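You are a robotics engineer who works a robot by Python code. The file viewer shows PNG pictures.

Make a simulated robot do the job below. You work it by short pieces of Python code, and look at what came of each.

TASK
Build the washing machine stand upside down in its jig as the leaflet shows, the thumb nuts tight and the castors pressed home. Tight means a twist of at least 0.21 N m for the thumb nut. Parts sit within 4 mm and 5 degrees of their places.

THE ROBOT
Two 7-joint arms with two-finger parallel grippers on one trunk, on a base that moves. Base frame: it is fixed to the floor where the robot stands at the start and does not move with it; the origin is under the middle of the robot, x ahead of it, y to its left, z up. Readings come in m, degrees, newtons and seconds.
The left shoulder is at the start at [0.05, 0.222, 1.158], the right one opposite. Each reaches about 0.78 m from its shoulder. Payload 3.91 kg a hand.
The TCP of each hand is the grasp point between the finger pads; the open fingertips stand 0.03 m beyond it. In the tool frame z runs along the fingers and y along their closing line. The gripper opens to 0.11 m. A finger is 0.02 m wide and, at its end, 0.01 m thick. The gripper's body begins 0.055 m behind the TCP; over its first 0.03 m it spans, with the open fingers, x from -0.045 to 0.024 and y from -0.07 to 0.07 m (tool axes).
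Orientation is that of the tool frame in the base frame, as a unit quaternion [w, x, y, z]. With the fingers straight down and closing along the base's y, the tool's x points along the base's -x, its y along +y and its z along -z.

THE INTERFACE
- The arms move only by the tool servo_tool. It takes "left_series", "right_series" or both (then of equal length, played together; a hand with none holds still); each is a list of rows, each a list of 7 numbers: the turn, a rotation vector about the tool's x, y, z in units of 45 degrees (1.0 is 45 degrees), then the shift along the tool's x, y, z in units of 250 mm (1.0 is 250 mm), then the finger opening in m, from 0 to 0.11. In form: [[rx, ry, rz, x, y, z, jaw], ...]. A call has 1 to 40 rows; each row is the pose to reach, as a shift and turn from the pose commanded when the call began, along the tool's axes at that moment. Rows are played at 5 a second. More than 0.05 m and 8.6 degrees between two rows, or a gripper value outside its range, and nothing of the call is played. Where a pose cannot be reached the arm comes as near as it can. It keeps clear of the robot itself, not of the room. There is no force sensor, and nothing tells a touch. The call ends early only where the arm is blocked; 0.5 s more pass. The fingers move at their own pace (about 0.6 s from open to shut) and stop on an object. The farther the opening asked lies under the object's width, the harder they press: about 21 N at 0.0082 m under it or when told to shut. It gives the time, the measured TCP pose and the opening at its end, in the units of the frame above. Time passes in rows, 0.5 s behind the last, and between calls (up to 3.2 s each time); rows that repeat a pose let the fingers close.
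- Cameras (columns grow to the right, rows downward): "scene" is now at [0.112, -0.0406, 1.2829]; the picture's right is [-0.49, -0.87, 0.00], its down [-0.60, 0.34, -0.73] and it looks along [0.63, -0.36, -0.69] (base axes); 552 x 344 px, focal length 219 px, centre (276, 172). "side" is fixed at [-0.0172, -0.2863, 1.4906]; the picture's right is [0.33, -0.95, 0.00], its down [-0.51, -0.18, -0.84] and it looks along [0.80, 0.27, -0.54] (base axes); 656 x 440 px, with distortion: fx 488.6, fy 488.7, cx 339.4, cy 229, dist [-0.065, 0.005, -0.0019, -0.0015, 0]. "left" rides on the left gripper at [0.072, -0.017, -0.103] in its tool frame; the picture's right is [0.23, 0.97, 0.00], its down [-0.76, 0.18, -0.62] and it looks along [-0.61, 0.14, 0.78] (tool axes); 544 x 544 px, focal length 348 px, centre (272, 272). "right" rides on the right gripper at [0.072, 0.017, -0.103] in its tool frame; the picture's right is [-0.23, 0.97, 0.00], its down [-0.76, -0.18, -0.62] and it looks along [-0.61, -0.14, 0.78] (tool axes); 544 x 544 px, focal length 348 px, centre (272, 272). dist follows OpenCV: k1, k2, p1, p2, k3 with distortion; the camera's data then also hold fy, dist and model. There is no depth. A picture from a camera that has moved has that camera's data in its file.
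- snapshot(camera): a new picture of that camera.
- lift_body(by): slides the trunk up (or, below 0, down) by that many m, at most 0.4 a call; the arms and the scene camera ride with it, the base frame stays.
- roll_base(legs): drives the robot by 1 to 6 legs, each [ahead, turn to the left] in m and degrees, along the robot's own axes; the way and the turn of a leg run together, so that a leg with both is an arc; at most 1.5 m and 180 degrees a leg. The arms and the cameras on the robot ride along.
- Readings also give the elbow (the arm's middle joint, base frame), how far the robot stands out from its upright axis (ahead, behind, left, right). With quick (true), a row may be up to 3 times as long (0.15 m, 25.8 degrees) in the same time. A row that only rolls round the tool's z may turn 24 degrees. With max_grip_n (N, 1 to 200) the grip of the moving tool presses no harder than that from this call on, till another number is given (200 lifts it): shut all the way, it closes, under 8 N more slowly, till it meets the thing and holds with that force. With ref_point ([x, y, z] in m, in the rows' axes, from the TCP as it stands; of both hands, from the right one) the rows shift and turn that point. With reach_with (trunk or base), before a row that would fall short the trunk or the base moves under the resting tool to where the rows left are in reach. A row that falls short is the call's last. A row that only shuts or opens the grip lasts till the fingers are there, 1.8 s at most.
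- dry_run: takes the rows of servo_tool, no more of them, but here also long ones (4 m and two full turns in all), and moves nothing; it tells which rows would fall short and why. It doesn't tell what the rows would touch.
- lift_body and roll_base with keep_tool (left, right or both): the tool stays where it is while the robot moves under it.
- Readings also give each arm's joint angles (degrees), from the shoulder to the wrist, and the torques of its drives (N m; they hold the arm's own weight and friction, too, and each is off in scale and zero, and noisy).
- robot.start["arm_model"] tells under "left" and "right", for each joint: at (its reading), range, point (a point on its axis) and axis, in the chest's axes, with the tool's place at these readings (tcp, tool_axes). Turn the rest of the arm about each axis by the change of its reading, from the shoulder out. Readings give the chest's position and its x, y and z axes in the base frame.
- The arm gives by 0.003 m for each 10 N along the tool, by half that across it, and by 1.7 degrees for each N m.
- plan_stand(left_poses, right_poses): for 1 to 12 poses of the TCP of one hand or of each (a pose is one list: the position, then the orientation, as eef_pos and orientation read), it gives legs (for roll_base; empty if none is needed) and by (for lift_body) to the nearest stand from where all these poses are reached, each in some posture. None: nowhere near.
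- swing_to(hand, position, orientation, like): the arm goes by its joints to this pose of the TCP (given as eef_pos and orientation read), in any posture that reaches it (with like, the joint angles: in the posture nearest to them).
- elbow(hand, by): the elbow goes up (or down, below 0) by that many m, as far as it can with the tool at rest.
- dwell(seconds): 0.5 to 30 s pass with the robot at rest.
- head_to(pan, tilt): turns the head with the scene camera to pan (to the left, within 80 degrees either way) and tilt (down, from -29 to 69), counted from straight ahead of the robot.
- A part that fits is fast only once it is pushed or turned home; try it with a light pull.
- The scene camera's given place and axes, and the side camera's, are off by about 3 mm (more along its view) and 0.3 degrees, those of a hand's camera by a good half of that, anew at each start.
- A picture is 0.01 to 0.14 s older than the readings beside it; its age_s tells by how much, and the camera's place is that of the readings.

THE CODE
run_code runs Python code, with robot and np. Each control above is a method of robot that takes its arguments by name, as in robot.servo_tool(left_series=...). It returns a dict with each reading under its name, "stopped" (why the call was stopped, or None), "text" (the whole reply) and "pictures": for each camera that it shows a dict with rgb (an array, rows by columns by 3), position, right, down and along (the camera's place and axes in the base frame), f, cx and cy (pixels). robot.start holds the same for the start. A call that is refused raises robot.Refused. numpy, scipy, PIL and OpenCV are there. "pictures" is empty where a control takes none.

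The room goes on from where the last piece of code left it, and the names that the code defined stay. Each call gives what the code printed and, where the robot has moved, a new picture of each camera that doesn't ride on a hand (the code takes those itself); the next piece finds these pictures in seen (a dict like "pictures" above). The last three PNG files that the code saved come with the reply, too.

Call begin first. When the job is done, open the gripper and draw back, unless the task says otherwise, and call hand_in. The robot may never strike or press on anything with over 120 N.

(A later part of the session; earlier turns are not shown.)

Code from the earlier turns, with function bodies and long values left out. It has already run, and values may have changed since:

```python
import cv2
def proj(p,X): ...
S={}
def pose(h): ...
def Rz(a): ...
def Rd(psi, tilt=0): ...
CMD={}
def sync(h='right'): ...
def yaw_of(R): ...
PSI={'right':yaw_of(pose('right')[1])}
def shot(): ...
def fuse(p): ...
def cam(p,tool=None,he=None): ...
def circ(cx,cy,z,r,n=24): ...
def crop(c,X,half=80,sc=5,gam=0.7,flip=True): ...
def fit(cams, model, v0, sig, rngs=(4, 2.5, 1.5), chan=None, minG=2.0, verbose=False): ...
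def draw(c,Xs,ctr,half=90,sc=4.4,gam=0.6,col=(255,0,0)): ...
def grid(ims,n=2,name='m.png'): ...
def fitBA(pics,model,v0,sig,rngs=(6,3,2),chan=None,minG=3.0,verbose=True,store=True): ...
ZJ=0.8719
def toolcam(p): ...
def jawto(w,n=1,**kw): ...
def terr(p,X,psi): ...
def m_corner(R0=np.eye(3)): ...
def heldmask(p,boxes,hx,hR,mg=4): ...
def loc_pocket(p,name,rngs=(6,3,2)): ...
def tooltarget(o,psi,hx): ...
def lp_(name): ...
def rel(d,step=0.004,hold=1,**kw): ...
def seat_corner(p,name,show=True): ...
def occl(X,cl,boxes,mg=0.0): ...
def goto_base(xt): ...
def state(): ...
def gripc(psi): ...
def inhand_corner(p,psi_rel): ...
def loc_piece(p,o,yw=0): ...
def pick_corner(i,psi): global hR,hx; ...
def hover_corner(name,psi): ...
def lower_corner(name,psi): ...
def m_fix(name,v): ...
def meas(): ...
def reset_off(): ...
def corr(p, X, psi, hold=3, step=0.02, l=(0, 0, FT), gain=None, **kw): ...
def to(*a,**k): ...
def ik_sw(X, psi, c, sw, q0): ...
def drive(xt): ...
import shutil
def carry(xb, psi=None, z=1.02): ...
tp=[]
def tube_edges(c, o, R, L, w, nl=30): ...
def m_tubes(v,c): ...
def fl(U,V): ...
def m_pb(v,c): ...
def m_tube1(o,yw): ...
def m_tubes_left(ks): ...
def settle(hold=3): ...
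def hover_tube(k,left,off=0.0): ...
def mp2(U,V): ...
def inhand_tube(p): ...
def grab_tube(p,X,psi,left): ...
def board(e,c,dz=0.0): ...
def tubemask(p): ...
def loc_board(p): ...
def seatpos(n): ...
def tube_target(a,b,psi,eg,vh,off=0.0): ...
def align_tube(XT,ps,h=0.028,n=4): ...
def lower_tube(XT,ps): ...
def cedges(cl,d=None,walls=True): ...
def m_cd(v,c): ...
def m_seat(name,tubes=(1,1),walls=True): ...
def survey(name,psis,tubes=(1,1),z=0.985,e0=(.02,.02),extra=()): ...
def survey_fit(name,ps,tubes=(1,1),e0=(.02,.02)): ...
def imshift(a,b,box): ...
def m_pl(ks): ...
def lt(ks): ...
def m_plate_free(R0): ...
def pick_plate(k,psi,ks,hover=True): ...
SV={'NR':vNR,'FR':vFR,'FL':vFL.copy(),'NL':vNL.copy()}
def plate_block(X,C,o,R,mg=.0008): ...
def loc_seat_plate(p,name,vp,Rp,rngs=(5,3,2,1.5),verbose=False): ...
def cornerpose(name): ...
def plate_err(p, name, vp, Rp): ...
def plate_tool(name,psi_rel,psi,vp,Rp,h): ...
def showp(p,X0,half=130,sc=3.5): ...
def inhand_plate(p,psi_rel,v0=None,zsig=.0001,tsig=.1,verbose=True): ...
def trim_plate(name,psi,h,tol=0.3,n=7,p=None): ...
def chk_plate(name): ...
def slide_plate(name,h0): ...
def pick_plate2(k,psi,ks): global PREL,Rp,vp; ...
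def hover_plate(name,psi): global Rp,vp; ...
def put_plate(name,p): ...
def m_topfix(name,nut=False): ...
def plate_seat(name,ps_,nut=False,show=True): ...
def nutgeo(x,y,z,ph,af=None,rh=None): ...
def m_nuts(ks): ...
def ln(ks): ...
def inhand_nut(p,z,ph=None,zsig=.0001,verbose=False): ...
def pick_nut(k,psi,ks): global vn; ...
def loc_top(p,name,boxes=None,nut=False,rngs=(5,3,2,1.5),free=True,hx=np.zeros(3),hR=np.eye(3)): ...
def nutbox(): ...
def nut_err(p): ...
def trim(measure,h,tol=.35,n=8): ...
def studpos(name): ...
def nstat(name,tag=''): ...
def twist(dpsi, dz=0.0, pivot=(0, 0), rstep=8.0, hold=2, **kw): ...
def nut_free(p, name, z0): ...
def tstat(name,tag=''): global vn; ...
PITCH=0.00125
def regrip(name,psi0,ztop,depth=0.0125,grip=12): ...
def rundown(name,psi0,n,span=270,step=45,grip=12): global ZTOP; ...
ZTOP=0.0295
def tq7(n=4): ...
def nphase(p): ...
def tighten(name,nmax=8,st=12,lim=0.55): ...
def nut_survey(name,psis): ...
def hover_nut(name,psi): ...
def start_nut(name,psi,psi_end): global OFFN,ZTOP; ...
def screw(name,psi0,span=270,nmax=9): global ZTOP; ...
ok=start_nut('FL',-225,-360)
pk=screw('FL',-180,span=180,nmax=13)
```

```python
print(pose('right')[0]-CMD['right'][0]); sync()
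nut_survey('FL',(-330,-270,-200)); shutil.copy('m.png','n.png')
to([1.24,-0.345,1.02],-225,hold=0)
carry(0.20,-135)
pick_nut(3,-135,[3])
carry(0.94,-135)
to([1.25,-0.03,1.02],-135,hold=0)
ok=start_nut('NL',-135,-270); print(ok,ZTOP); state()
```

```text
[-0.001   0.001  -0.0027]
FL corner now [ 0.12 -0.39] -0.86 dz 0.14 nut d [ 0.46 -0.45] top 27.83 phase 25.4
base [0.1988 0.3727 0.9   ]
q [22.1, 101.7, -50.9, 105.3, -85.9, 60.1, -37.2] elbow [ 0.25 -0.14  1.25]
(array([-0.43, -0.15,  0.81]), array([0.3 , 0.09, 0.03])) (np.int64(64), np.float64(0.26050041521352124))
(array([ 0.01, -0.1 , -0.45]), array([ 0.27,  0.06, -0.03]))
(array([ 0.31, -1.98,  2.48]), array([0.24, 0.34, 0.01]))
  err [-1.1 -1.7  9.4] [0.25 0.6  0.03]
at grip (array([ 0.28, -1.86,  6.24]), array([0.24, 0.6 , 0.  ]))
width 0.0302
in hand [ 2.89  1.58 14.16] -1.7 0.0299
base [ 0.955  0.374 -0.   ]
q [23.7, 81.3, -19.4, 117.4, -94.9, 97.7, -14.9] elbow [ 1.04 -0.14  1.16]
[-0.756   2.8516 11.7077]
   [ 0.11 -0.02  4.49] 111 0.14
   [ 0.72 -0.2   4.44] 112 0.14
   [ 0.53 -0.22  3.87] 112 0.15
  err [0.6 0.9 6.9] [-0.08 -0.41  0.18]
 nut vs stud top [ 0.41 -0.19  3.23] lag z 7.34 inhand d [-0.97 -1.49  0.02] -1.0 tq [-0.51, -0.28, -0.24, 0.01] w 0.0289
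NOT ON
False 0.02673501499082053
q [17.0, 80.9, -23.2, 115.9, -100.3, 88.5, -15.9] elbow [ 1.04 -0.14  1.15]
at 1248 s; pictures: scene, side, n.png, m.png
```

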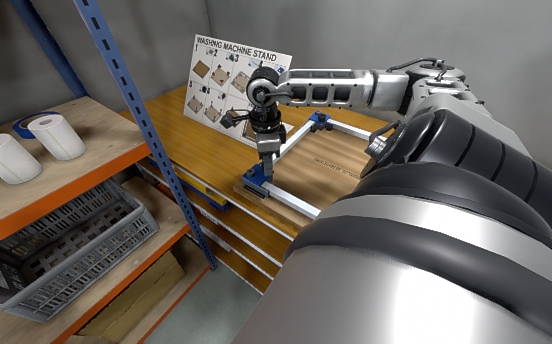

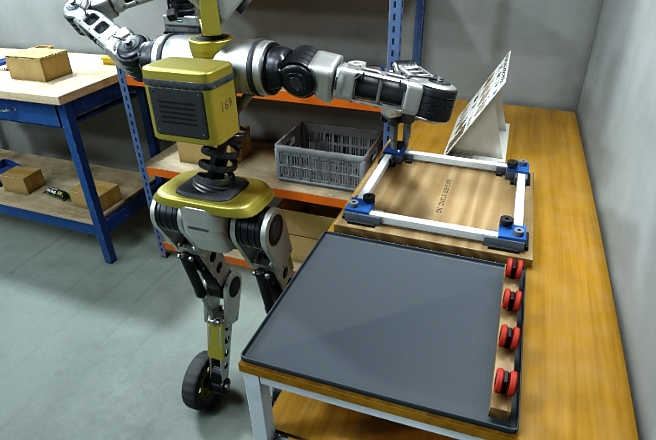

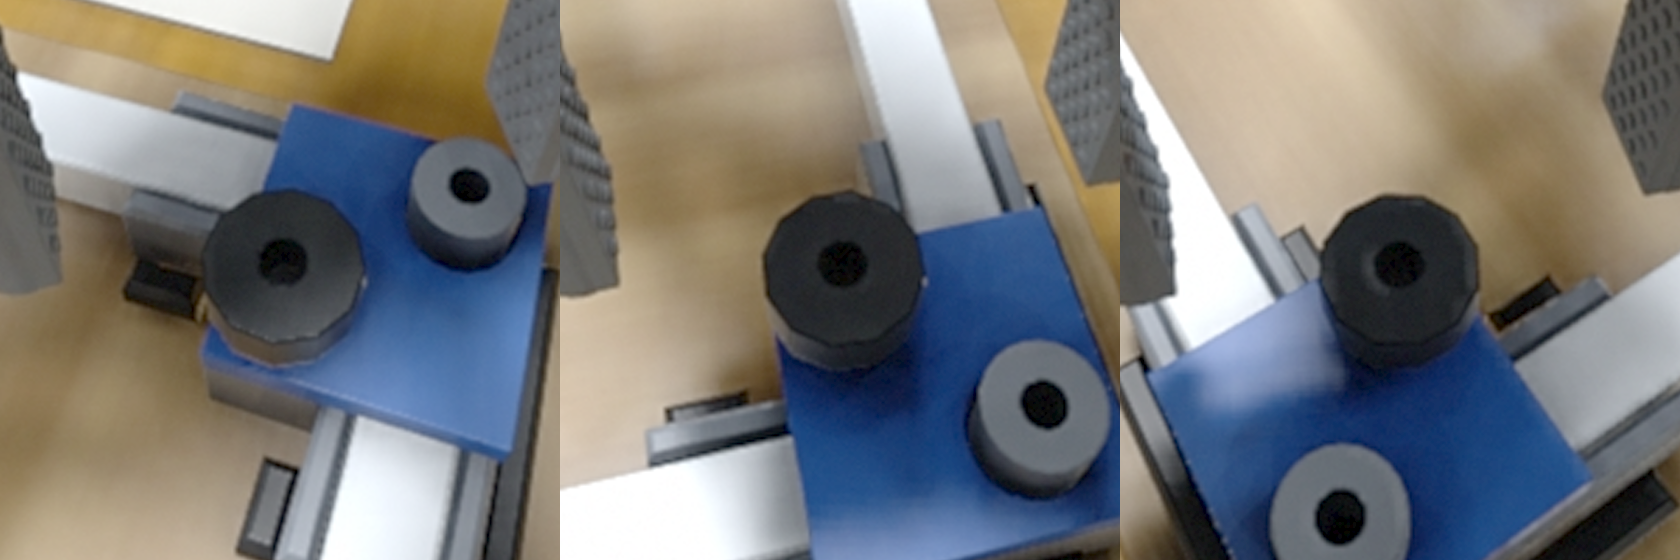

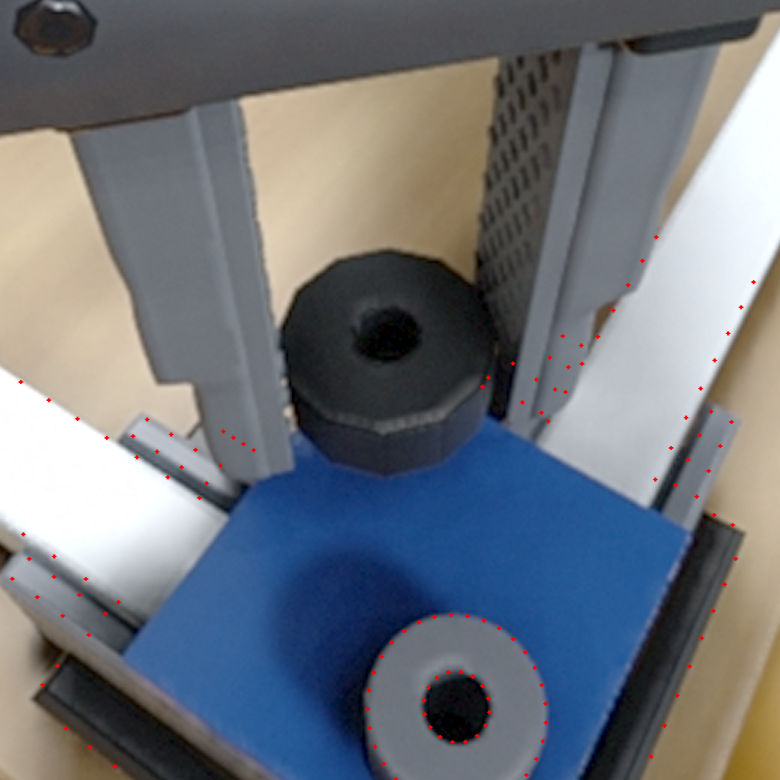

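```python
rel([0,0,.05],step=.015)
to([1.22,-0.09,0.99],-135); to([1.22,-0.09,ZJ+0.033+0.012],-135,step=.02); settle()
z0=np.mean([fuse(shot())[0][2]-CMD['right'][0][2]])
for i in range(6):
    rel([0,0,-.0025],hold=2,step=.0025); lag=fuse(shot())[0][2]-CMD['right'][0][2]-z0; print(round(CMD['right'][0][2]-ZJ,4),round(lag*1000,1))
    if lag>0.0015: break
jawto(0.038,2)
for i in range(5):
    rel([0,0,-.002],hold=2,step=.0025); q=shot(); lag=fuse(q)[0][2]-CMD['right'][0][2]-z0; print(' tips',round(fuse(q)[0][2]-ZJ,4),round(lag*1000,1))
    if lag>0.0015: break
rel([0,0,max(lag-.0007,.0012)],hold=2)
jawto(0.0,3); print('width',S['right_width'])
rel([0,0,.02],step=.005,hold=0); rel([0,0,.06],step=.02,hold=2)
q=shot(); vn,f,c=inhand_nut(q,0.01415); print('in hand',(vn[:3]*1000).round(2),vn[3].round(1),S['right_width'])
print('free z',(inhand_nut(q,0.01415,vn[3],zsig=.003)[0][:3]*1000).round(2))
grid([draw(c,f(vn,c)[0],[0,0,.02],80,5)],1)
```

```text
err [-1.6  4.1  1.6] [0.   0.   0.18]
0.0425 -0.1
0.04 -0.5
0.0375 -0.4
0.035 0.2
0.0325 2.9
 tips 0.0329 1.8
width 0.0289
in hand [ 0.81 -0.06 14.18] -2.5 0.0289
free z [ 0.04 -0.25 15.46]
at 1263 s; pictures: scene, side, m.png
```

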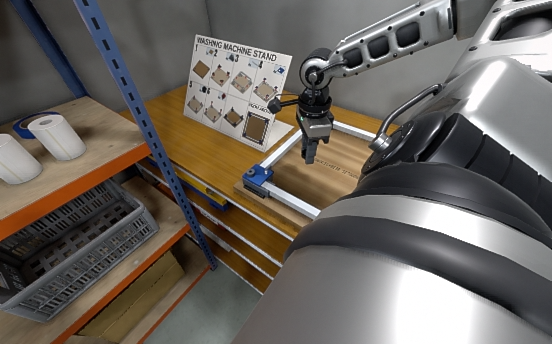

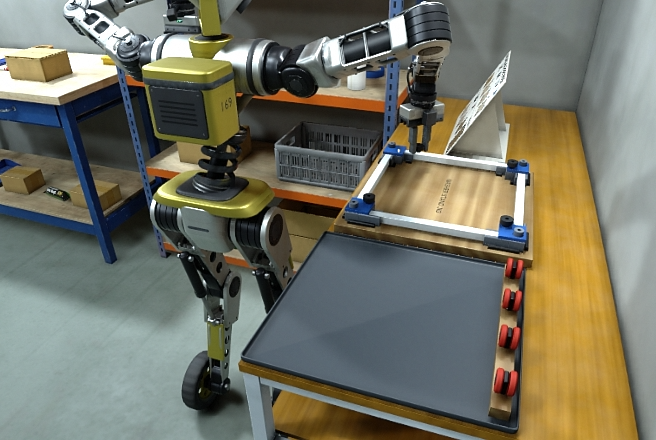

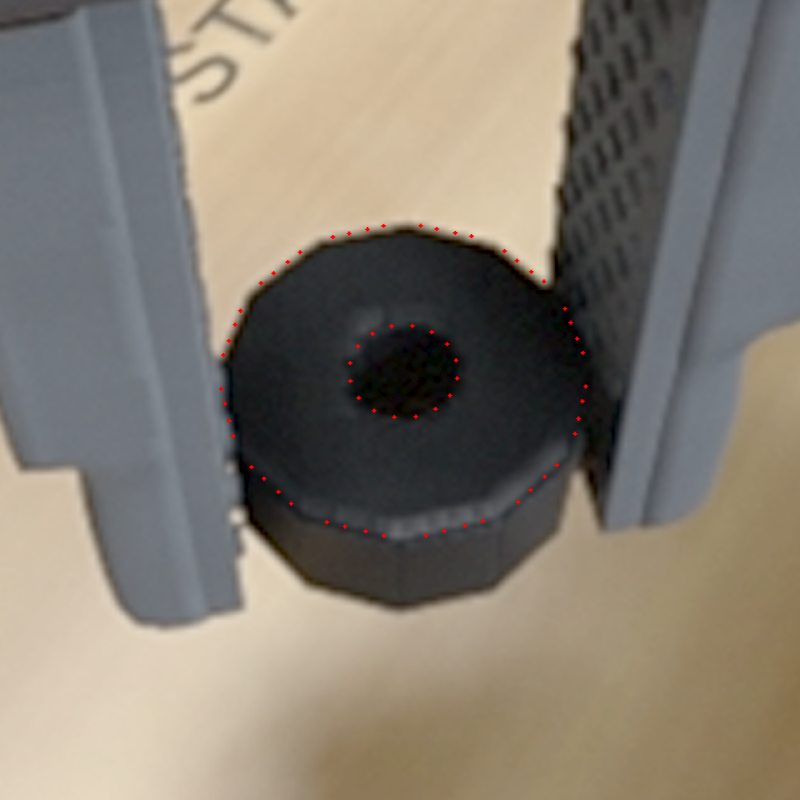

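```python
vn=inhand_nut(q,0.0143,vn[3])[0]
ok=start_nut('NL',-135,-270); print(ok,ZTOP); state()
```

```text
q [21.0, 78.9, -15.0, 116.9, -96.5, 100.4, -15.2] elbow [ 1.04 -0.14  1.15]
[-1.2888  2.5077 12.3919]
   [ 0.74 -0.09  2.58] 106 0.17
   [0.31 0.66 2.58] 107 0.14
   [-0.16 -0.87  3.08] 106 0.15
   [0.29 0.62 3.13] 106 0.16
   [0.31 0.61 3.39] 108 0.12
   [-0.23 -0.39  2.94] 109 0.13
 nut vs stud top [-0.48 -0.51 -1.67] lag z -0.44 inhand d [-0.03 -0.09  0.06] -0.4 tq [0.73, -0.1, -0.09, -0.01] w 0.0289
 nut vs stud top [-0.45 -0.3  -5.47] lag z -1.25 inhand d [-0.02 -0.11  0.06] -0.3 tq [0.91, -0.15, 0.12, 0.05] w 0.0289
 nut vs stud top [-0.44 -0.31 -5.42] lag z 0.8 inhand d [-0.03 -0.09  0.05] -0.2 tq [0.52, -0.09, -0.16, -0.01] w 0.0289
 nut vs stud top [-0.44 -0.29 -5.38] lag z 2.84 inhand d [-0.02 -0.12  0.06] -0.2 tq [0.4, -0.13, -0.16, 0.02] w 0.0289
-270 nut vs stud top [ 0.24  0.11 -6.04] lag z 2.39 inhand d [-0.05  0.18 -0.03] -1.2 tq [0.16, -0.59, -0.15, 0.06] w 0.0289
True 0.03166313667798419
q [8.7, 71.9, -11.0, 115.0, -107.1, 95.8, 117.1] elbow [ 1.04 -0.13  1.11]
at 1285 s; pictures: scene, side, m.png
```

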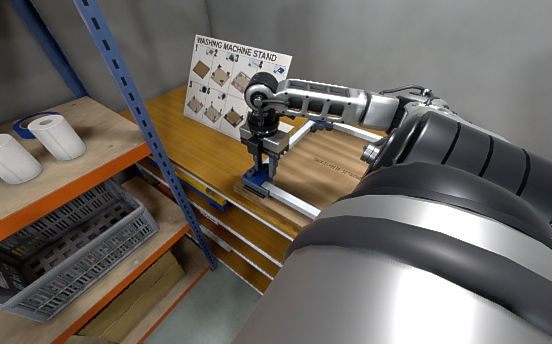

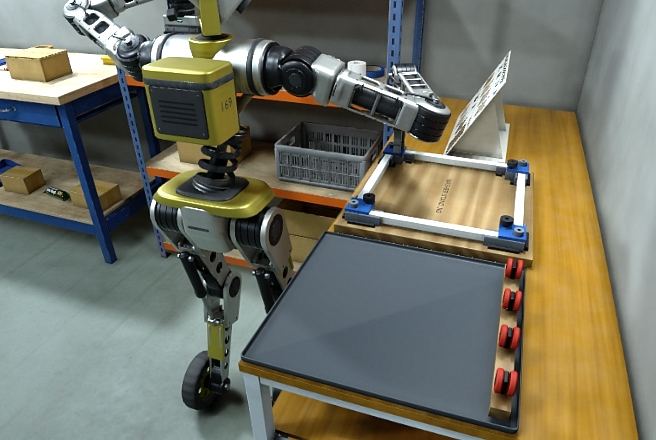

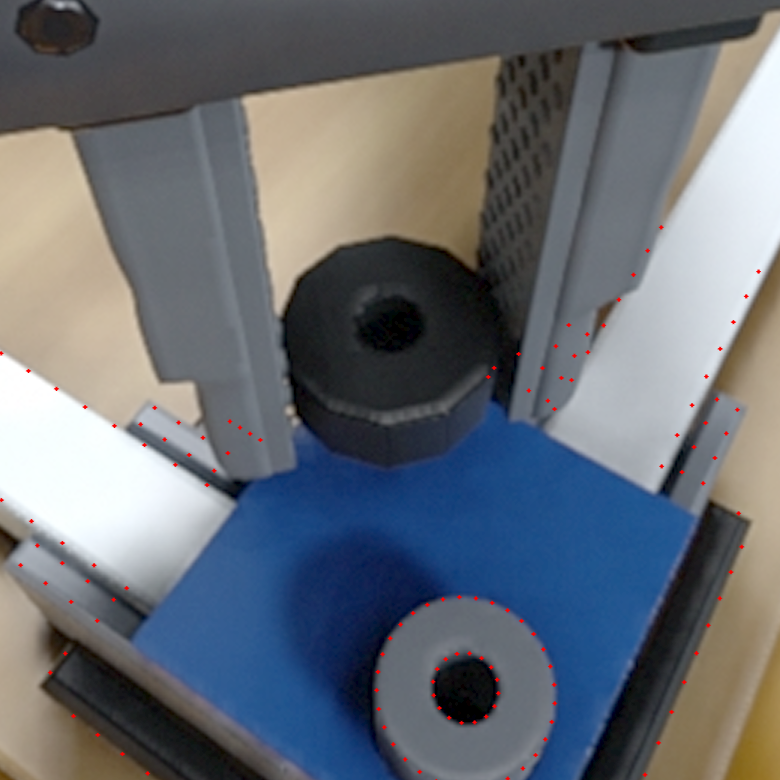

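```python
pk=screw('NL',0,span=270,nmax=9); print('peak',pk); state()
sync(); nut_survey('NL',(-270,-180,-90))
```

```text
regrip: nut top 32.99 phase 0.4 off [ 0.3  2.4 -0.2]
  torques [0.03, 0.04, -0.02, 0.02, 0.06, 0.03] w 0.029
regrip: nut top 32.03 phase 1.0 off [-0.1  1.1  0.3]
  torques [0.03, 0.02, 0.04, 0.04, 0.08, 0.02] w 0.029
regrip: nut top 31.15 phase 0.9 off [-0.   2.7  0.6]
  torques [0.04, 0.03, -0.07, 0.06, 0.05, 0.03] w 0.0288
regrip: nut top 30.18 phase 1.5 off [ 0.9  1.  -0.6]
  torques [0.04, 0.02, 0.05, 0.0, 0.03, 0.06] w 0.029
regrip: nut top 29.28 phase 0.5 off [-0.2  1.4 -0.4]
  torques [0.07, 0.05, 0.05, 0.06, 0.1, 0.13, 0.18] w 0.0291 -> fine
   -267 slip 12.2 tq -0.12 w 0.0277 yaw lag -0.07
   -270 slip 3.1 tq 0.09 w 0.0273 yaw lag 0.05
regrip: nut top 28.07 phase 21.6 off [0.1 0.1 0.3]
   -12 slip 1.6 tq 0.26 w 0.027 yaw lag 0.61
   -24 slip -1.5 tq 0.25 w 0.027 yaw lag 0.67
   -36 slip 0.2 tq 0.28 w 0.027 yaw lag 0.89
   -48 slip 0.7 tq 0.29 w 0.027 yaw lag 0.66
   -60 slip 4.0 tq 0.37 w 0.027 yaw lag 0.75
   -72 slip -2.4 tq 0.43 w 0.0271 yaw lag 0.86
   -84 slip -0.3 tq 0.42 w 0.0271 yaw lag 1.04
peak 0.43
q [17.7, 79.2, -19.0, 116.4, -99.8, 93.8, -66.5] elbow [ 1.04 -0.14  1.15]
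NL corner now [ 0.32 -0.32] -0.22 dz 0.02 nut d [-0.18 -0.68] top 27.81 phase 2.9
at 1402 s; pictures: scene, side, m.png
```

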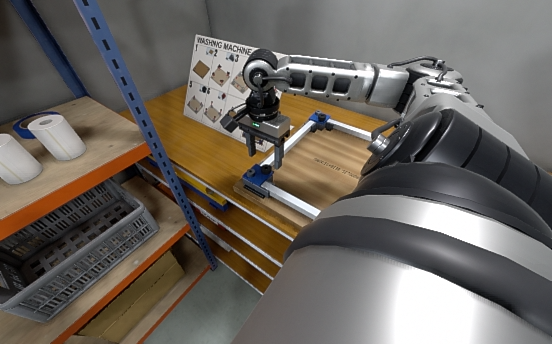

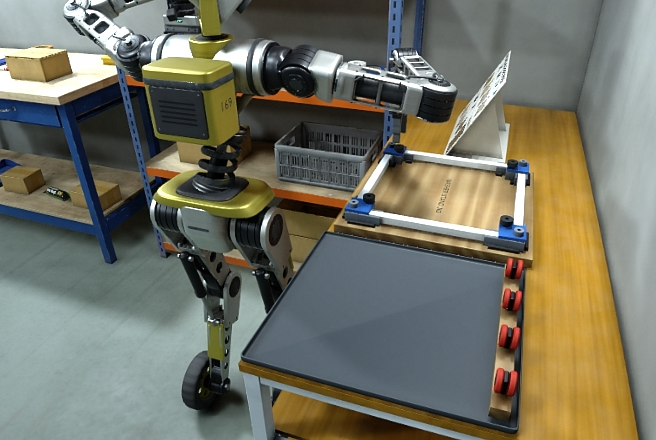

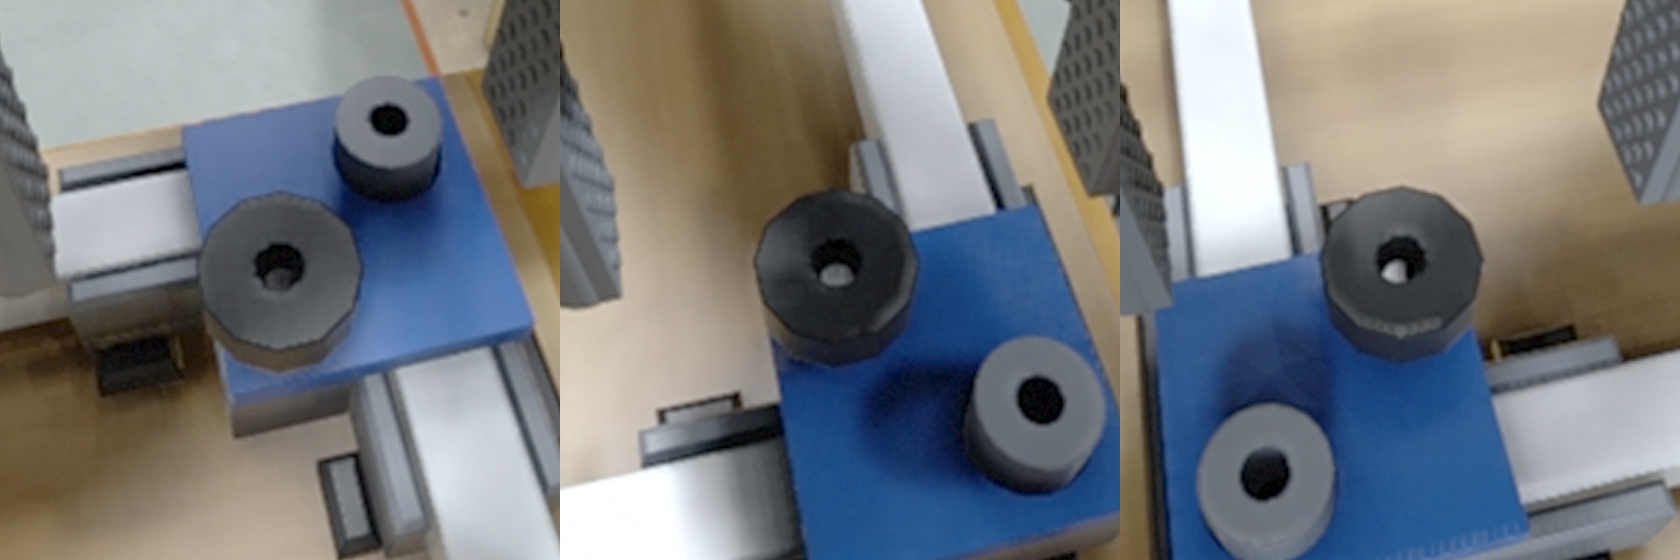

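```python
to([1.24,-0.05,1.02],-180,hold=0)
carry(0.64,-180)
kp=[]
for psi,back in ((-180,0.0),(-90,0.03),(-135,0.0),(-225,0.0),(-270,0.03),(-360,0.02)):
    X=np.array([0.828,-0.365,0.985])-Rz(psi)@[back,0,0]
    to(X,psi,jaw=0.11,hold=3); kp.append(shot()); state()
kc=[crop(cam(q),[0.828,-0.365,0.895],72,3.6,0.8) for q in kp]
grid([a[0] for a in kc],3)
```

```text
base [ 0.6311  0.378  -1.    ]
q [25.5, 102.4, -56.7, 54.2, -61.9, 73.0, -49.6] elbow [ 0.66 -0.14  1.25]
q [32.7, 107.0, -64.0, 66.4, -63.4, 69.8, -132.9] elbow [ 0.64 -0.14  1.27]
q [27.5, 102.0, -57.4, 54.1, -63.1, 73.4, -94.7] elbow [ 0.66 -0.14  1.25]
q [20.9, 102.9, -54.0, 54.0, -59.9, 72.4, -5.1] elbow [ 0.66 -0.14  1.25]
q [16.7, 92.2, -31.7, 36.7, -76.9, 82.9, 33.9] elbow [ 0.69 -0.14  1.21]
q [15.1, 107.1, -58.6, 56.5, -49.8, 67.1, 126.1] elbow [ 0.67 -0.13  1.27]
at 1424 s; pictures: scene, side, m.png
```

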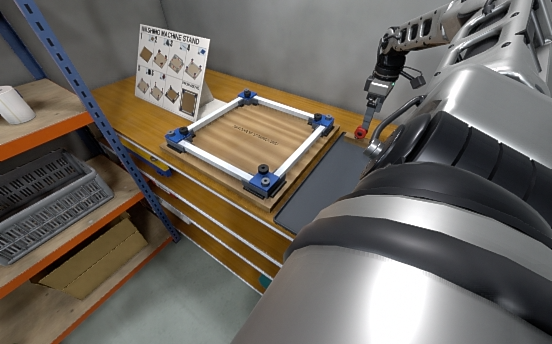

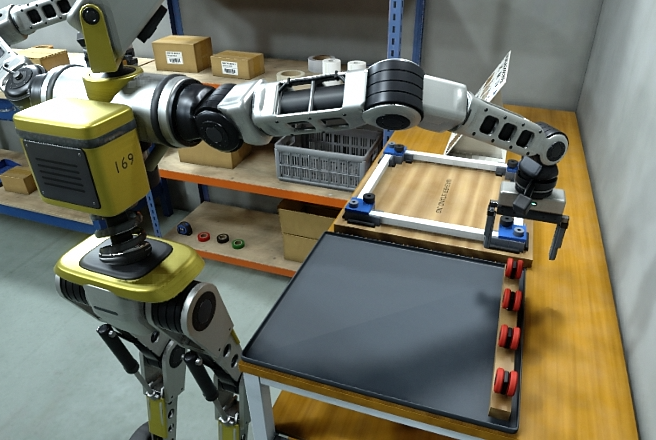

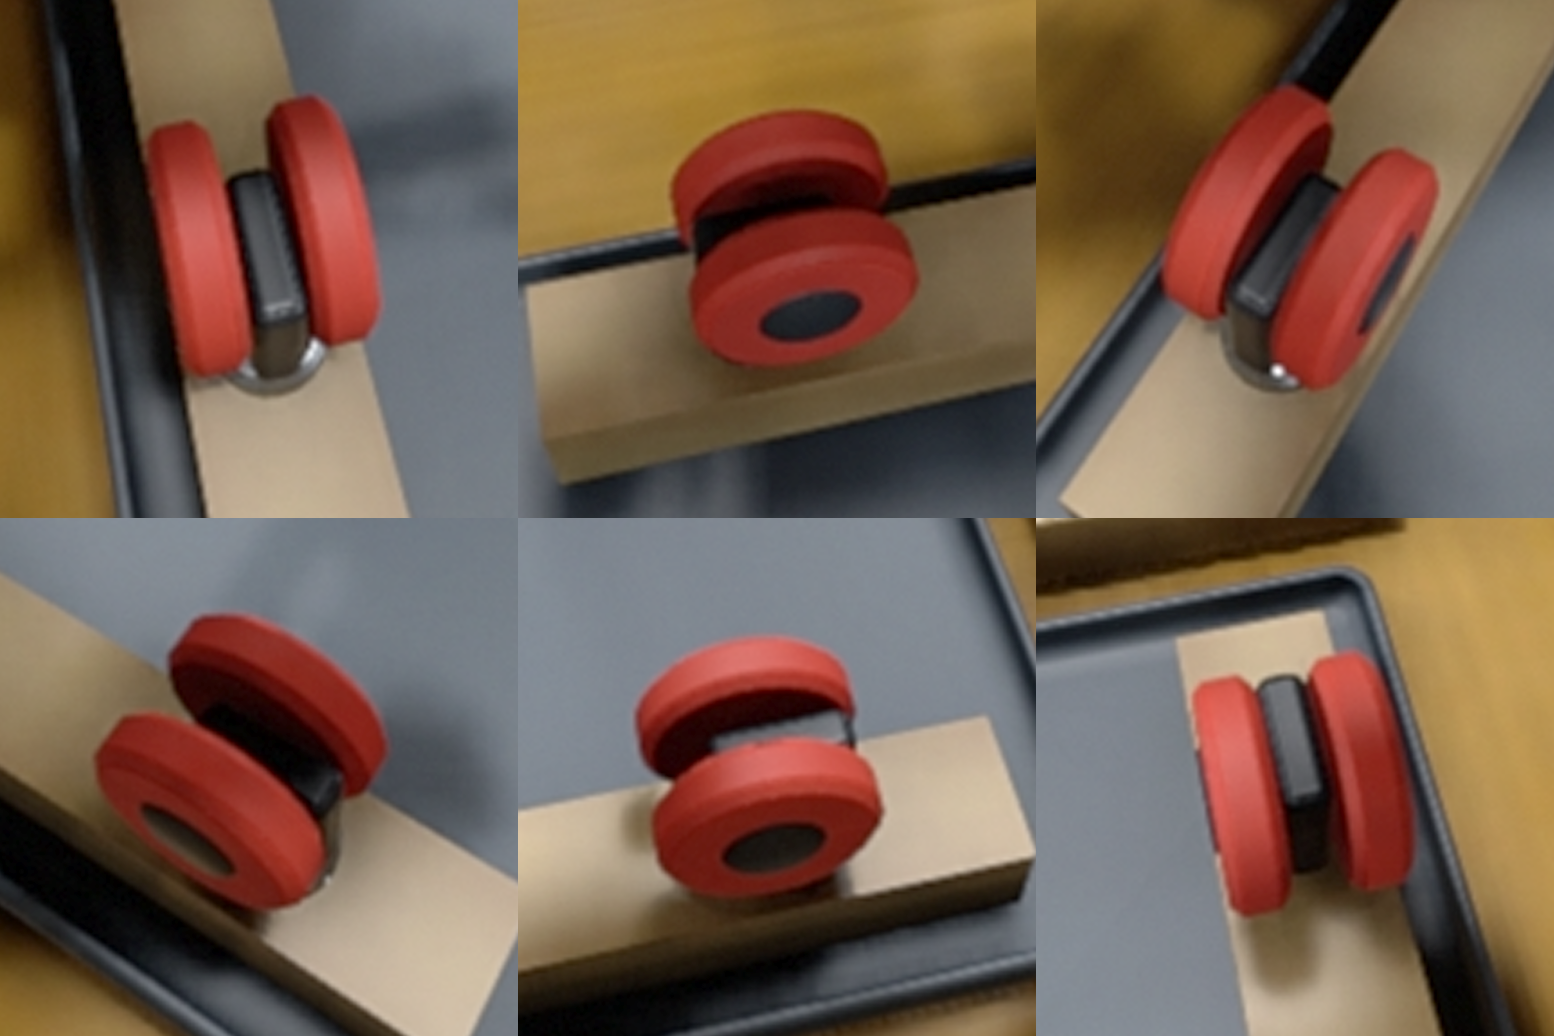

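```python
def red(rgb):
    r=rgb.astype(np.float32); return 60*(r[...,0]-1.0*r[...,1])/(r[...,0]+r[...,1]+25)*2
def ycirc(y,r,n=72):
    a=np.arange(n)*2*np.pi/n; return np.stack([r*np.cos(a),np.full(n,y),r*np.sin(a)],1),np.stack([-np.sin(a),0*a,np.cos(a)],1)
def in_wheel(X,cl,y0,y1,r):
    d=cl-X; o=np.zeros(len(X),bool)
    ts=np.linspace(0.002,0.35,140); Q=X[:,None]+ts[None,:,None]*d[:,None]
    return ((Q[...,1]>y0)&(Q[...,1]<y1)&(np.hypot(Q[...,0],Q[...,2])<r)).any(1)
def castor_pts(d):
    # origin: axle centre; stem toward +x
    Rw,yi,yo,b,rh,yh=d; L=[]
    for s in(-1,1):
        for y,r in ((yi,Rw-b),(yi+b,Rw),(yo-b,Rw),(yo,Rw-b)): L.append(ycirc(s*y,r))
    for s in(-1,1): L.append(ycirc(s*yh,rh,24))
    return np.vstack([a[0] for a in L]),np.vstack([a[1] for a in L])
def castor_vis(c,o,R,d):
    X,T=castor_pts(d); cl=R.T@(c['position']-o); uv=proj(c,X@R.T+o); vis=np.zeros(len(X),bool); sg=np.ones(len(X))
    t=proj(c,(X+1e-4*T)@R.T+o)-uv; nn=np.stack([t[:,1],-t[:,0]],1)
    H=[cv2.convexHull(uv[288*k:288*k+288].astype(np.float32)) for k in(0,1)]
    for k in(0,1):
        ctr=uv[288*k:288*k+288].mean(0)
        for i in range(288*k,288*k+288):
            q=(float(uv[i,0]),float(uv[i,1]))
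            vis[i]=cv2.pointPolygonTest(H[k],q,True)<0.03 and cv2.pointPolygonTest(H[1-k],q,True)<-3
            sg[i]=np.sign(nn[i]@(ctr-uv[i]))
    for k,s in enumerate((-1,1)):
        I=slice(576+24*k,600+24*k); vis[I]=s*(cl[1]-s*d[5])>0.2*np.linalg.norm(cl)
        sg[I]=np.sign((nn[I]*(uv[I]-uv[I].mean(0))).sum(1))
    return vis,sg
class CastorModel:
    def __init__(s,posefn): s.posefn=posefn; s.cache={}
    def __call__(s,v,c):
        o,R,d=s.posefn(v); X,T=castor_pts(d)
        key=(id(c['rgb']),)
        import inspect
        if inspect.stack(0)[1].function!='res' or key not in s.cache: s.cache[key]=castor_vis(c,o,R,d)
        vis,sg=s.cache[key]
        return X@R.T+o,T@R.T,vis,sg
import sys
def _cm(s,v,c):
    o,R,d=s.posefn(v); X,T=castor_pts(d); key=id(c['rgb'])
    if sys._getframe(1).f_code.co_name!='res' or key not in s.cache: s.cache[key]=castor_vis(c,o,R,d)
    vis,sg=s.cache[key]; return X@R.T+o,T@R.T,vis,sg
CastorModel.__call__=_cm
KD=np.array([.02,.0045,.015,.0015,.008,.0155])
mk=CastorModel(lambda v:(v[:3],Rz(v[3]),v[4:]))
vk=fitBA(kp,mk,[.826,-.3655,.900,0,*KD],[.002,.002,.002,2,.002,.001,.001,.001,.001,.001],(6,3,2,1.5),red,3); print(vk[:4],vk[4:]*1000)
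KD=vk[4:].copy()
def m_collar(v,c):
    X,T,U=circ(v[0],v[1],v[2],v[3],48); Xl=X-vk[:3]; cl=c['position']-vk[:3]
    vis=~in_wheel(Xl,cl,KD[1]-.001,KD[2]+.001,KD[0]+.001)&~in_wheel(Xl,cl,-KD[2]-.001,-KD[1]+.001,KD[0]+.001)&~occl(Xl,cl,[(-.012,.018,-.0055,.0055,-.022,.008)])
    return X,T,vis,None
KC=[cam(q) for q in kp]
vc=fit(KC+[cam(tp[3])],m_collar,[vk[0]+.009,vk[1],.875,.010],[.002,.0005,.002,.002],(5,3,2),None,3,True); print(vc,vc[:3]-vk[:3])
grid([draw(c,np.vstack([(lambda r:r[0][r[2]])(mk(vk,c)),(lambda r:r[0][r[2]])(m_collar(vc,c))]),[0.828,-0.365,0.895],60,4.3,col=(0,255,0)) for c in KC],3)
```

```text
n 803 med px 0.281 max dpose 3.2
[ 0.8253 -0.3653  0.9    -0.502 ] [18.5719  4.5745 15.435   2.7227  7.553  15.2749]
n 31 med px 0.266
[ 0.8329 -0.365   0.8739  0.01  ] [ 0.0076  0.0003 -0.0261]
at 1424 s; pictures: m.png
```

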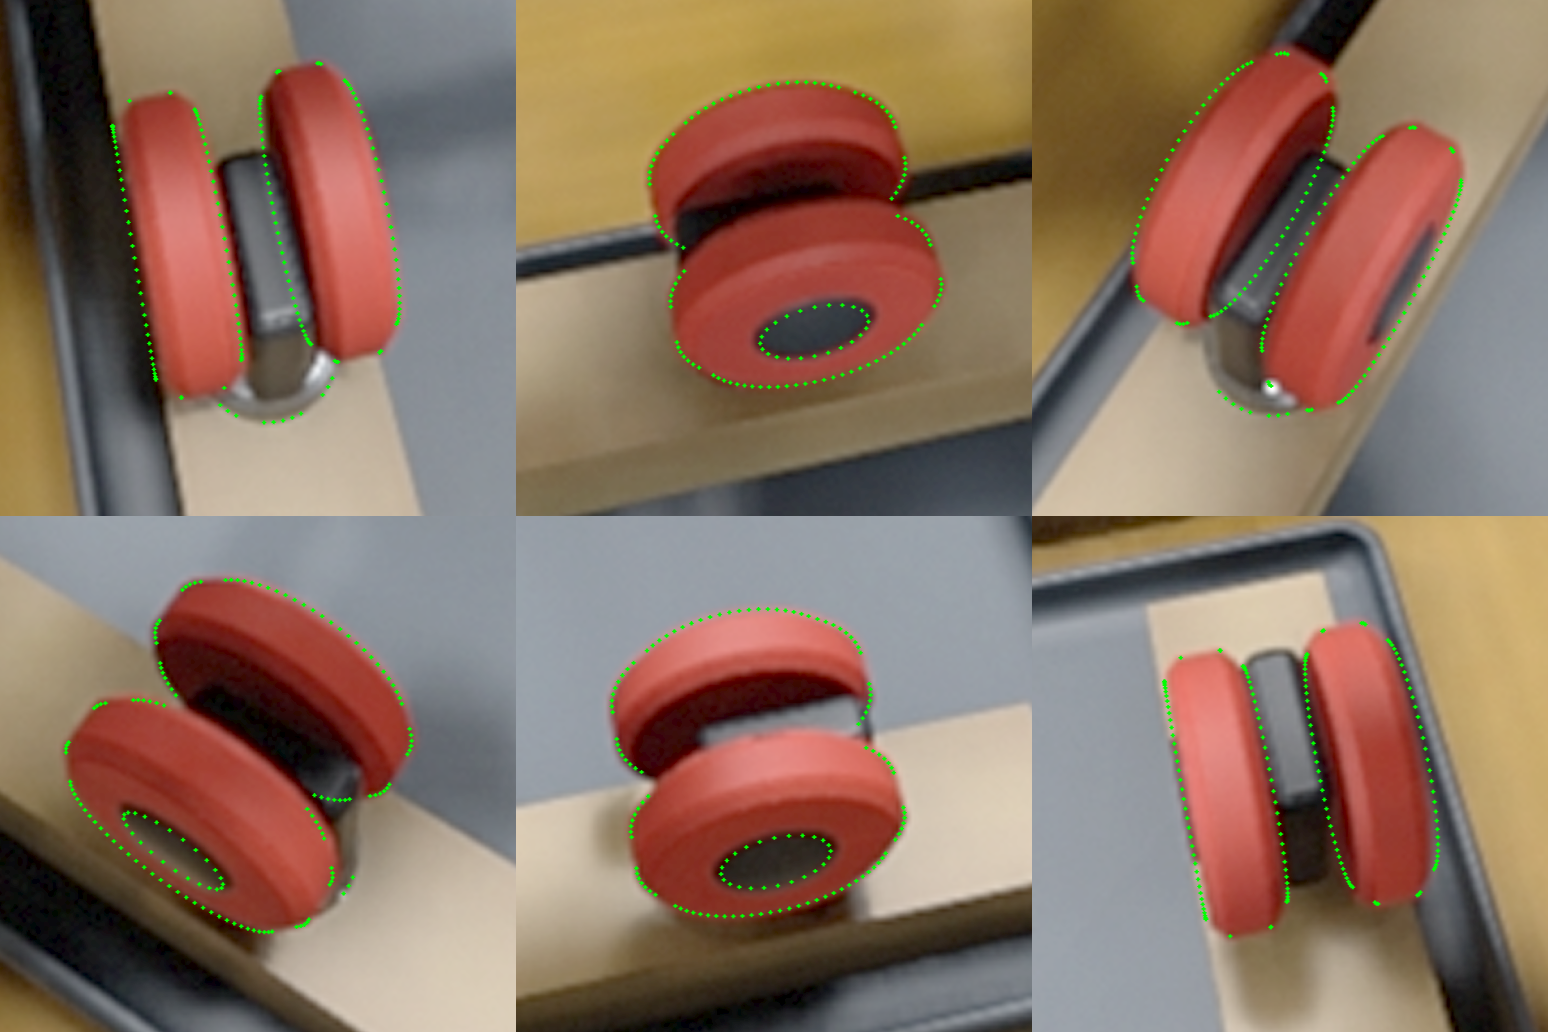

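```python
def red(rgb):
    r=rgb.astype(np.float32); return (r[...,0]-1.25*r[...,1]+0.25*r[...,2])
_cv=castor_vis
def castor_vis(c,o,R,d):
    vis,sg=_cv(c,o,R,d); X,T=castor_pts(d); cl=R.T@(c['position']-o)
    vis=vis&~occl(X,cl,[(-.011,.0175,-.0042,.0042,-.026,.007)]); return vis,sg
mk=CastorModel(lambda v:(v[:3],Rz(v[3]),v[4:]))
vk=fitBA(kp,mk,[*vk[:3],0,*KD],[.002,.002,.002,2,.002,.001,.001,.001,.001,.001],(3,2,1.5),red,3); print(vk[:4],vk[4:]*1000); KD=vk[4:].copy()
CAST=[np.array([vk[0]-0.1*k,vk[1],vk[2]]) for k in range(4)]
def lk(k):
    p=shot(); fitBA([p],CastorModel(lambda v:(CAST[k],np.eye(3),KD)),[],[],(7,3,2),red,3,False); return p
GK=np.array([0.006,0,0.021])
def pick_castor(k):
    X=CAST[k]+GK; psi=-180
    to(X+[0,0,.08],psi,jaw=0.042,hold=0); to(X+[0,0,.04],psi); settle(); state()
    p=lk(k); e=terr(p,X+[0,0,.04],psi); print(e,fitBA.last[1:]); assert np.abs(e[0]).max()<5
    corr(p,X+[0,0,.02],psi,step=.008); p=lk(k); e=terr(p,X+[0,0,.02],psi); print(e); assert np.abs(e[0]).max()<2.5
    corr(p,X,psi,step=.006); p=lk(k); e=terr(p,X,psi); print('at grip',e,fitBA.last[1:]); assert np.abs(e[0]).max()<2.5
    zin=p['tool'][0][2]-CAST[k][2]
    jawto(0.0,3,max_grip_n=200); print('width',S['right_width']); assert 0.026<S['right_width']<0.034
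    p1=shot(); lag0=fuse(p1)[0][2]-CMD['right'][0][2]
    for d in (.006,.008,.012):
        rel([0,0,d],step=.004,hold=1); lag=fuse(shot())[0][2]-CMD['right'][0][2]-lag0; print('  lift lag',round(lag*1000,1),S['right_width'])
        assert lag>-0.004
    rel([0,0,.06],step=.02,hold=2)
    return p,p1,shot(),zin
p0,p1,p2,zin=pick_castor(0); print(zin)
grid([draw(toolcam(q),None,[0,0,.035],85,3.1,0.8) for q in (p0,p1,p2)],3)
```

```text
n 791 med px 0.164 max dpose 2.2
[ 0.8252 -0.3653  0.9    -0.1948] [18.6197  4.7645 14.9718  2.1026  8.4548 14.9341]
q [28.8, 99.1, -59.4, 52.6, -64.3, 71.7, -49.0] elbow [ 0.67 -0.14  1.23]
(array([1.88, 0.38, 0.67]), array([ 0.01, -0.02, -0.18])) (np.int64(127), np.float64(0.20086776029475578))
(array([-0.28, -0.55, -0.25]), array([-0.03, -0.04, -0.2 ]))
at grip (array([-0.8 ,  0.32,  0.18]), array([-0.01, -0.05, -0.19])) (np.int64(107), np.float64(0.23574337014046587))
width 0.0291
  lift lag 0.6 0.0291
  lift lag 0.7 0.0291
  lift lag -0.4 0.0291
0.021183710857340055
at 1441 s; pictures: scene, side, m.png
```

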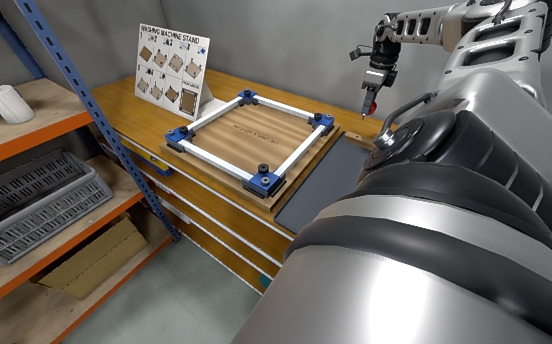

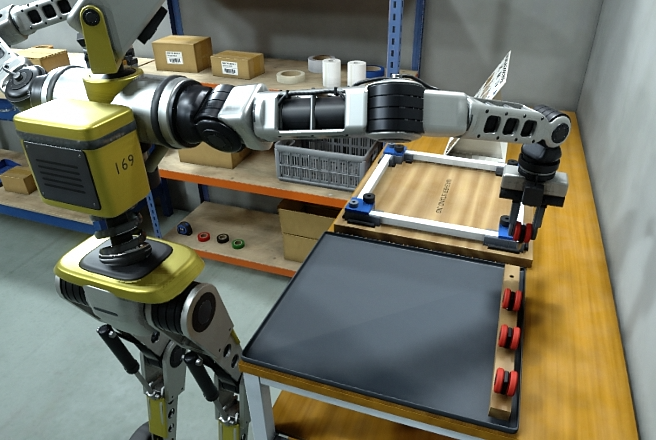

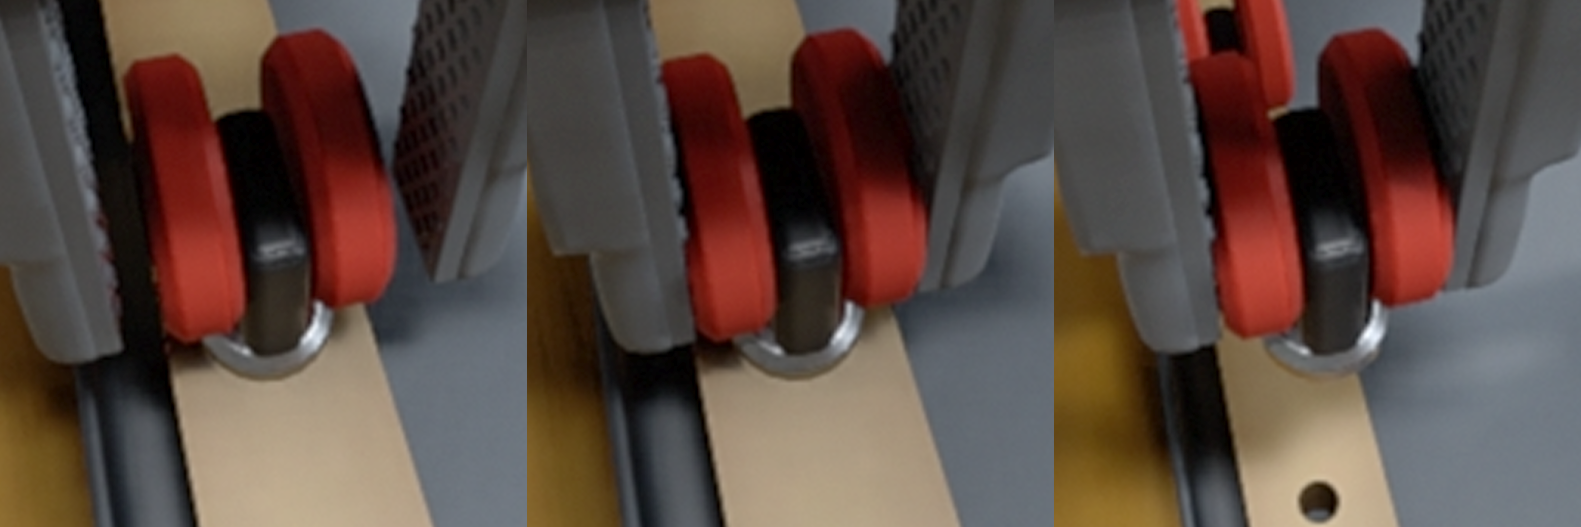

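```python
KBOX=[(-.027,.014,-.016,.016,0,.048)]
hp=[]
for X,psi in (([0.785,-0.335,1.0],-90),([0.785,-0.375,1.0],-270),([0.80,-0.335,1.0],-180)):
    to(X,psi,hold=3); q=shot(); q['mask']=heldmask(q,KBOX,np.zeros(3),np.eye(3),2); hp.append(q)
mk2=CastorModel(lambda v:(CAST[1]+v[:3],np.eye(3),KD))
def m_h(v,c):
    X,T,vis,sg=mk2(v,c) if sys._getframe(1).f_code.co_name!='res' else (lambda res:res())(lambda:_cm_res(v,c))
    X2,T2,_=circ(CAST[1][0]+v[0]+v[3],CAST[1][1]+v[1]+v[4],CAST[1][2]+v[2]+v[5],v[6],32)
    return np.vstack([X,X2]),np.vstack([T,T2]),np.r_[vis,np.ones(32,bool)],None
def _cm_res(v,c):
    X,T=castor_pts(KD); vis,sg=mk2.cache[id(c['rgb'])]; return X+CAST[1]+v[:3],T,vis,sg
vh_=fitBA(hp,m_h,[0,0,0,.108,0,-.026,.004],[.001,.001,.001,.002,.001,.002,.001],(5,3,2,1.5),None,3); print(vh_*1000)
grid([draw(cam(q),(lambda r:r[0][r[2]])(m_h(vh_,cam(q))),[0.785,-0.365,0.885],130,2.0,col=(0,255,0)) for q in hp],3)
```

```text
n 313 med px 0.16 max dpose 0.5
[ -0.091   -0.1054   0.1118 108.3516  -0.0932 -26.0659   4.1931]
at 1453 s; pictures: scene, side, m.png
```

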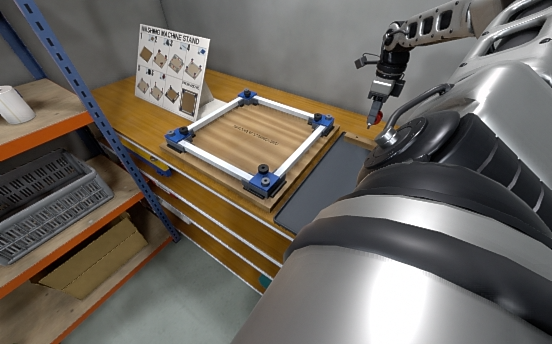

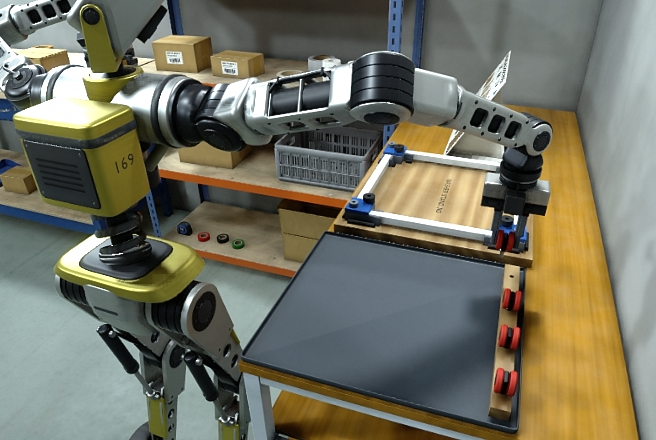

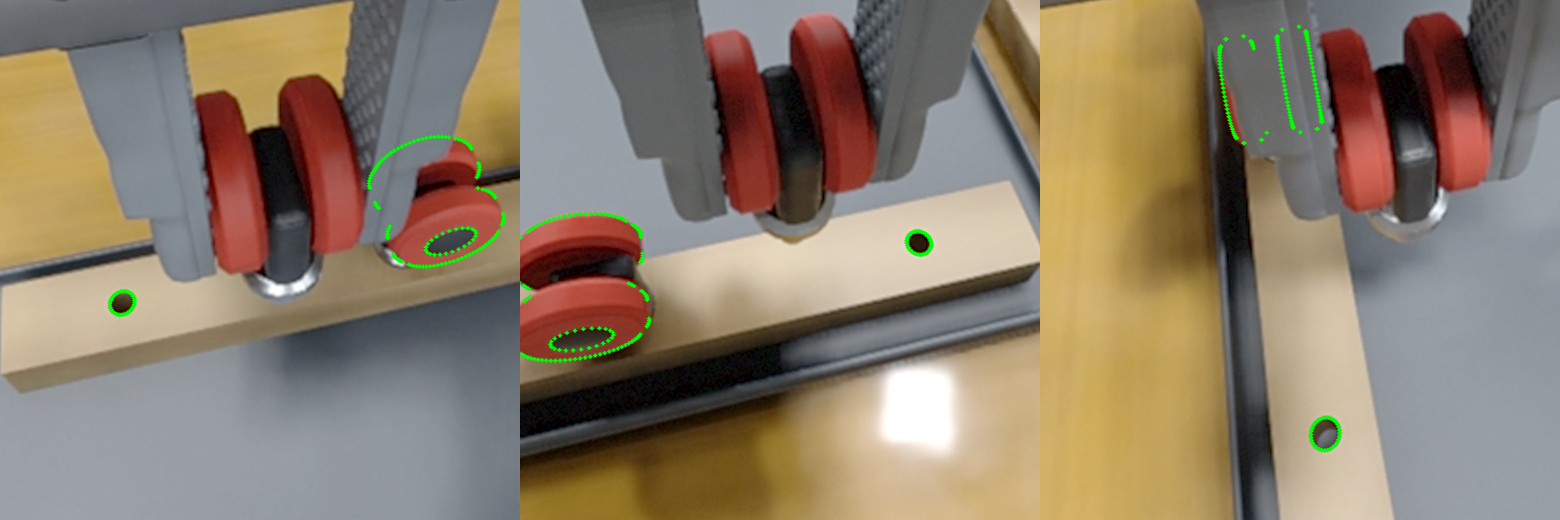

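```python
TRAIL=0.0082; HK=0.0261; LS=0.017
def inhand_castor(p,z,zsig=.0002,v0=None,psig=.01):
    c=dict(toolcam(p)); m=np.ones((544,544),np.uint8); cv2.fillConvexPoly(m,np.array([[0,346],[544,266],[544,544],[0,544]]),0)
    for s in(-1,1):
        pts=[[a,s*(p['jaw']/2+b),zz] for a in(-.011,.0115) for (b,zz) in((-.0008,.034),(.011,.034),(-.0008,-.06),(.024,-.06))]
        cv2.fillConvexPoly(m,cv2.convexHull(proj(c,np.array(pts)).astype(np.int32)),0)
    c['mask']=m; R0=np.diag([1.,-1,-1])
    mk=CastorModel(lambda v:(v[:3],R0,KD))
    v=fit([c],mk,[-.006,0,z] if v0 is None else v0,[.002,.001,zsig],(5,3,2),red,3)
    def mc(w,c):
        X,T,U=circ(v[0]+TRAIL+w[0],v[1]+w[1],v[2]+HK,.010,72); return X,T,U[:,0]>0.55,None
    w=fit([c],mc,[0,0],[.001,.001],(3,2),None,2)
    return v,w,np.vstack([(lambda r:r[0][r[2]])(mk(v,c)),(lambda r:r[0][r[2]])(mc(w,c))]),c
for q in (p0,p1,p2,hp[0],hp[1],hp[2]):
    v,w,Xd,c=inhand_castor(q,zin); print((v*1000).round(2),(w*1000).round(2),fit.last[1:])
```

```text
[-5.24  0.32 21.21] [-0.55  0.15] (np.int64(23), np.float64(0.06106608071814849))
[-5.29 -0.27 21.13] [-0.49  0.23] (np.int64(23), np.float64(0.0878527273823325))
[-5.43 -0.28 21.12] [-0.25  0.26] (np.int64(23), np.float64(0.1289925405091657))
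[-5.15 -0.14 21.26] [-0.65  0.01] (np.int64(23), np.float64(0.12911812192452155))
[-5.4  -0.17 21.06] [-0.38  0.18] (np.int64(23), np.float64(0.12038297661731603))
[-5.35 -0.26 21.13] [-0.38  0.44] (np.int64(23), np.float64(0.1915054470264703))
at 1453 s; pictures: none, as the robot has not moved
```

```python
def set_stem(qs):
    global KS,vka
    r=[inhand_castor(q,zin) for q in qs]; vka=np.mean([a[0] for a in r],0); w=np.mean([a[1] for a in r],0)
    KS=np.array([vka[0]+TRAIL+0.4*w[0],vka[1]+0.5*w[1],vka[2]+HK]); print('collar centre in tool',(KS*1000).round(2))
set_stem([p1,p2]+hp)
def kbox(): return [(vka[0]-.019,vka[0]+.019,-.0155,.0155,vka[2]-.019,vka[2]+.014),(KS[0]-.0095,KS[0]+.0095,-.0095,.0095,KS[2]-.004,KS[2]),(KS[0]-.004,KS[0]+.004,-.004,.004,KS[2],KS[2]+.018)]
def bosspos(name): o,Rc=cornerpose(name); return o+[0,0,.0212]
def resurvey(name,ps_):
    o,Rc=cornerpose(name); ms=m_seat(name); mt=m_topfix(name,0.029)
    def f(v,c):
        sv=SV[name].copy(); sv[:4]+=v[:4]; sv[5]+=v[4]; sv[8]+=v[5]
        X,T,vis,_=ms(sv,c); return X,T,mt(None,c)[2],None
    v=fitBA(ps_,f,np.zeros(6),[.0007,.0007,.0002,.5,.0007,.0007],(5,3,2,1.5),None,2.5)
    SV[name][:4]+=v[:4]; SV[name][5]+=v[4]; SV[name][8]+=v[5]
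    print(name,'corner',(SV[name][:3]*1000).round(2),SV[name][3].round(2),'tube lat',(SV[name][[5,8]]*1000).round(2))
def k_err(p):
    x,R=p['tool']; o,Rc=p['corner']; tip=x+R@(KS+[0,0,LS]); col=x+R@KS
    e=(tip-(o+[0,0,.0212]))*1000; return e
def hover_castor(name,psi,psi2):
    b=bosspos(name); ps_=[]
    for ps,hh in ((psi2,.045),(psi,.045)):
        XT=b-Rd(ps)@(KS+[0,0,LS]); to(XT+[0,0,hh]-Rz(ps)@[-.012,0,0],ps,step=.03,hold=3); q=shot(); q['mask']=heldmask(q,kbox(),np.zeros(3),np.eye(3),3); ps_.append(q)
    state(); resurvey(name,ps_); set_stem(ps_)
    b=bosspos(name); XT=b-Rd(psi)@(KS+[0,0,LS])
    to(XT+[0,0,.016],psi,step=.012); settle()
    def ms():
        p=loc_top(shot(),name,kbox(),nut=.029); return p,k_err(p)
    p,e=ms(); print(e); assert np.abs(e-[0,0,16]).max()<5
    corr(p,XT+[0,0,.006],psi,step=.004,l=KS)
    p,e,ok=trim(ms,.006,tol=.4)
    grid([showp(ps_[1]|{'f_':lambda _,c:m_topfix(name,.029)(None,c)},b,110,3),showp(p,b,110,3)],2); return p,e,ok
to([0.82,-0.30,1.05],-180,hold=0); to([0.90,-0.10,1.05],-180,hold=0)
goto_base(0.58)
p,e,ok=hover_castor('NR',-90,-180)
```

```text
collar centre in tool [ 2.7  -0.11 47.24]
base [0.5846 0.3753 1.9   ]
q [-19.5, 110.6, 10.0, 114.1, -76.0, 72.8, -61.0] elbow [ 0.7  -0.12  1.3 ]
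n 230 med px 0.156 max dpose 1.4
NR corner [ 0.9   0.44 -0.25] -0.5 tube lat [-0.42  0.41]
collar centre in tool [ 2.72 -0.06 47.27]
[ 0.5914 -0.5897 16.2925]
   [ 0.48 -0.57  6.01] 66 0.18
   [0.18 0.19 6.38] 66 0.16
at 1467 s; pictures: scene, side, m.png
```

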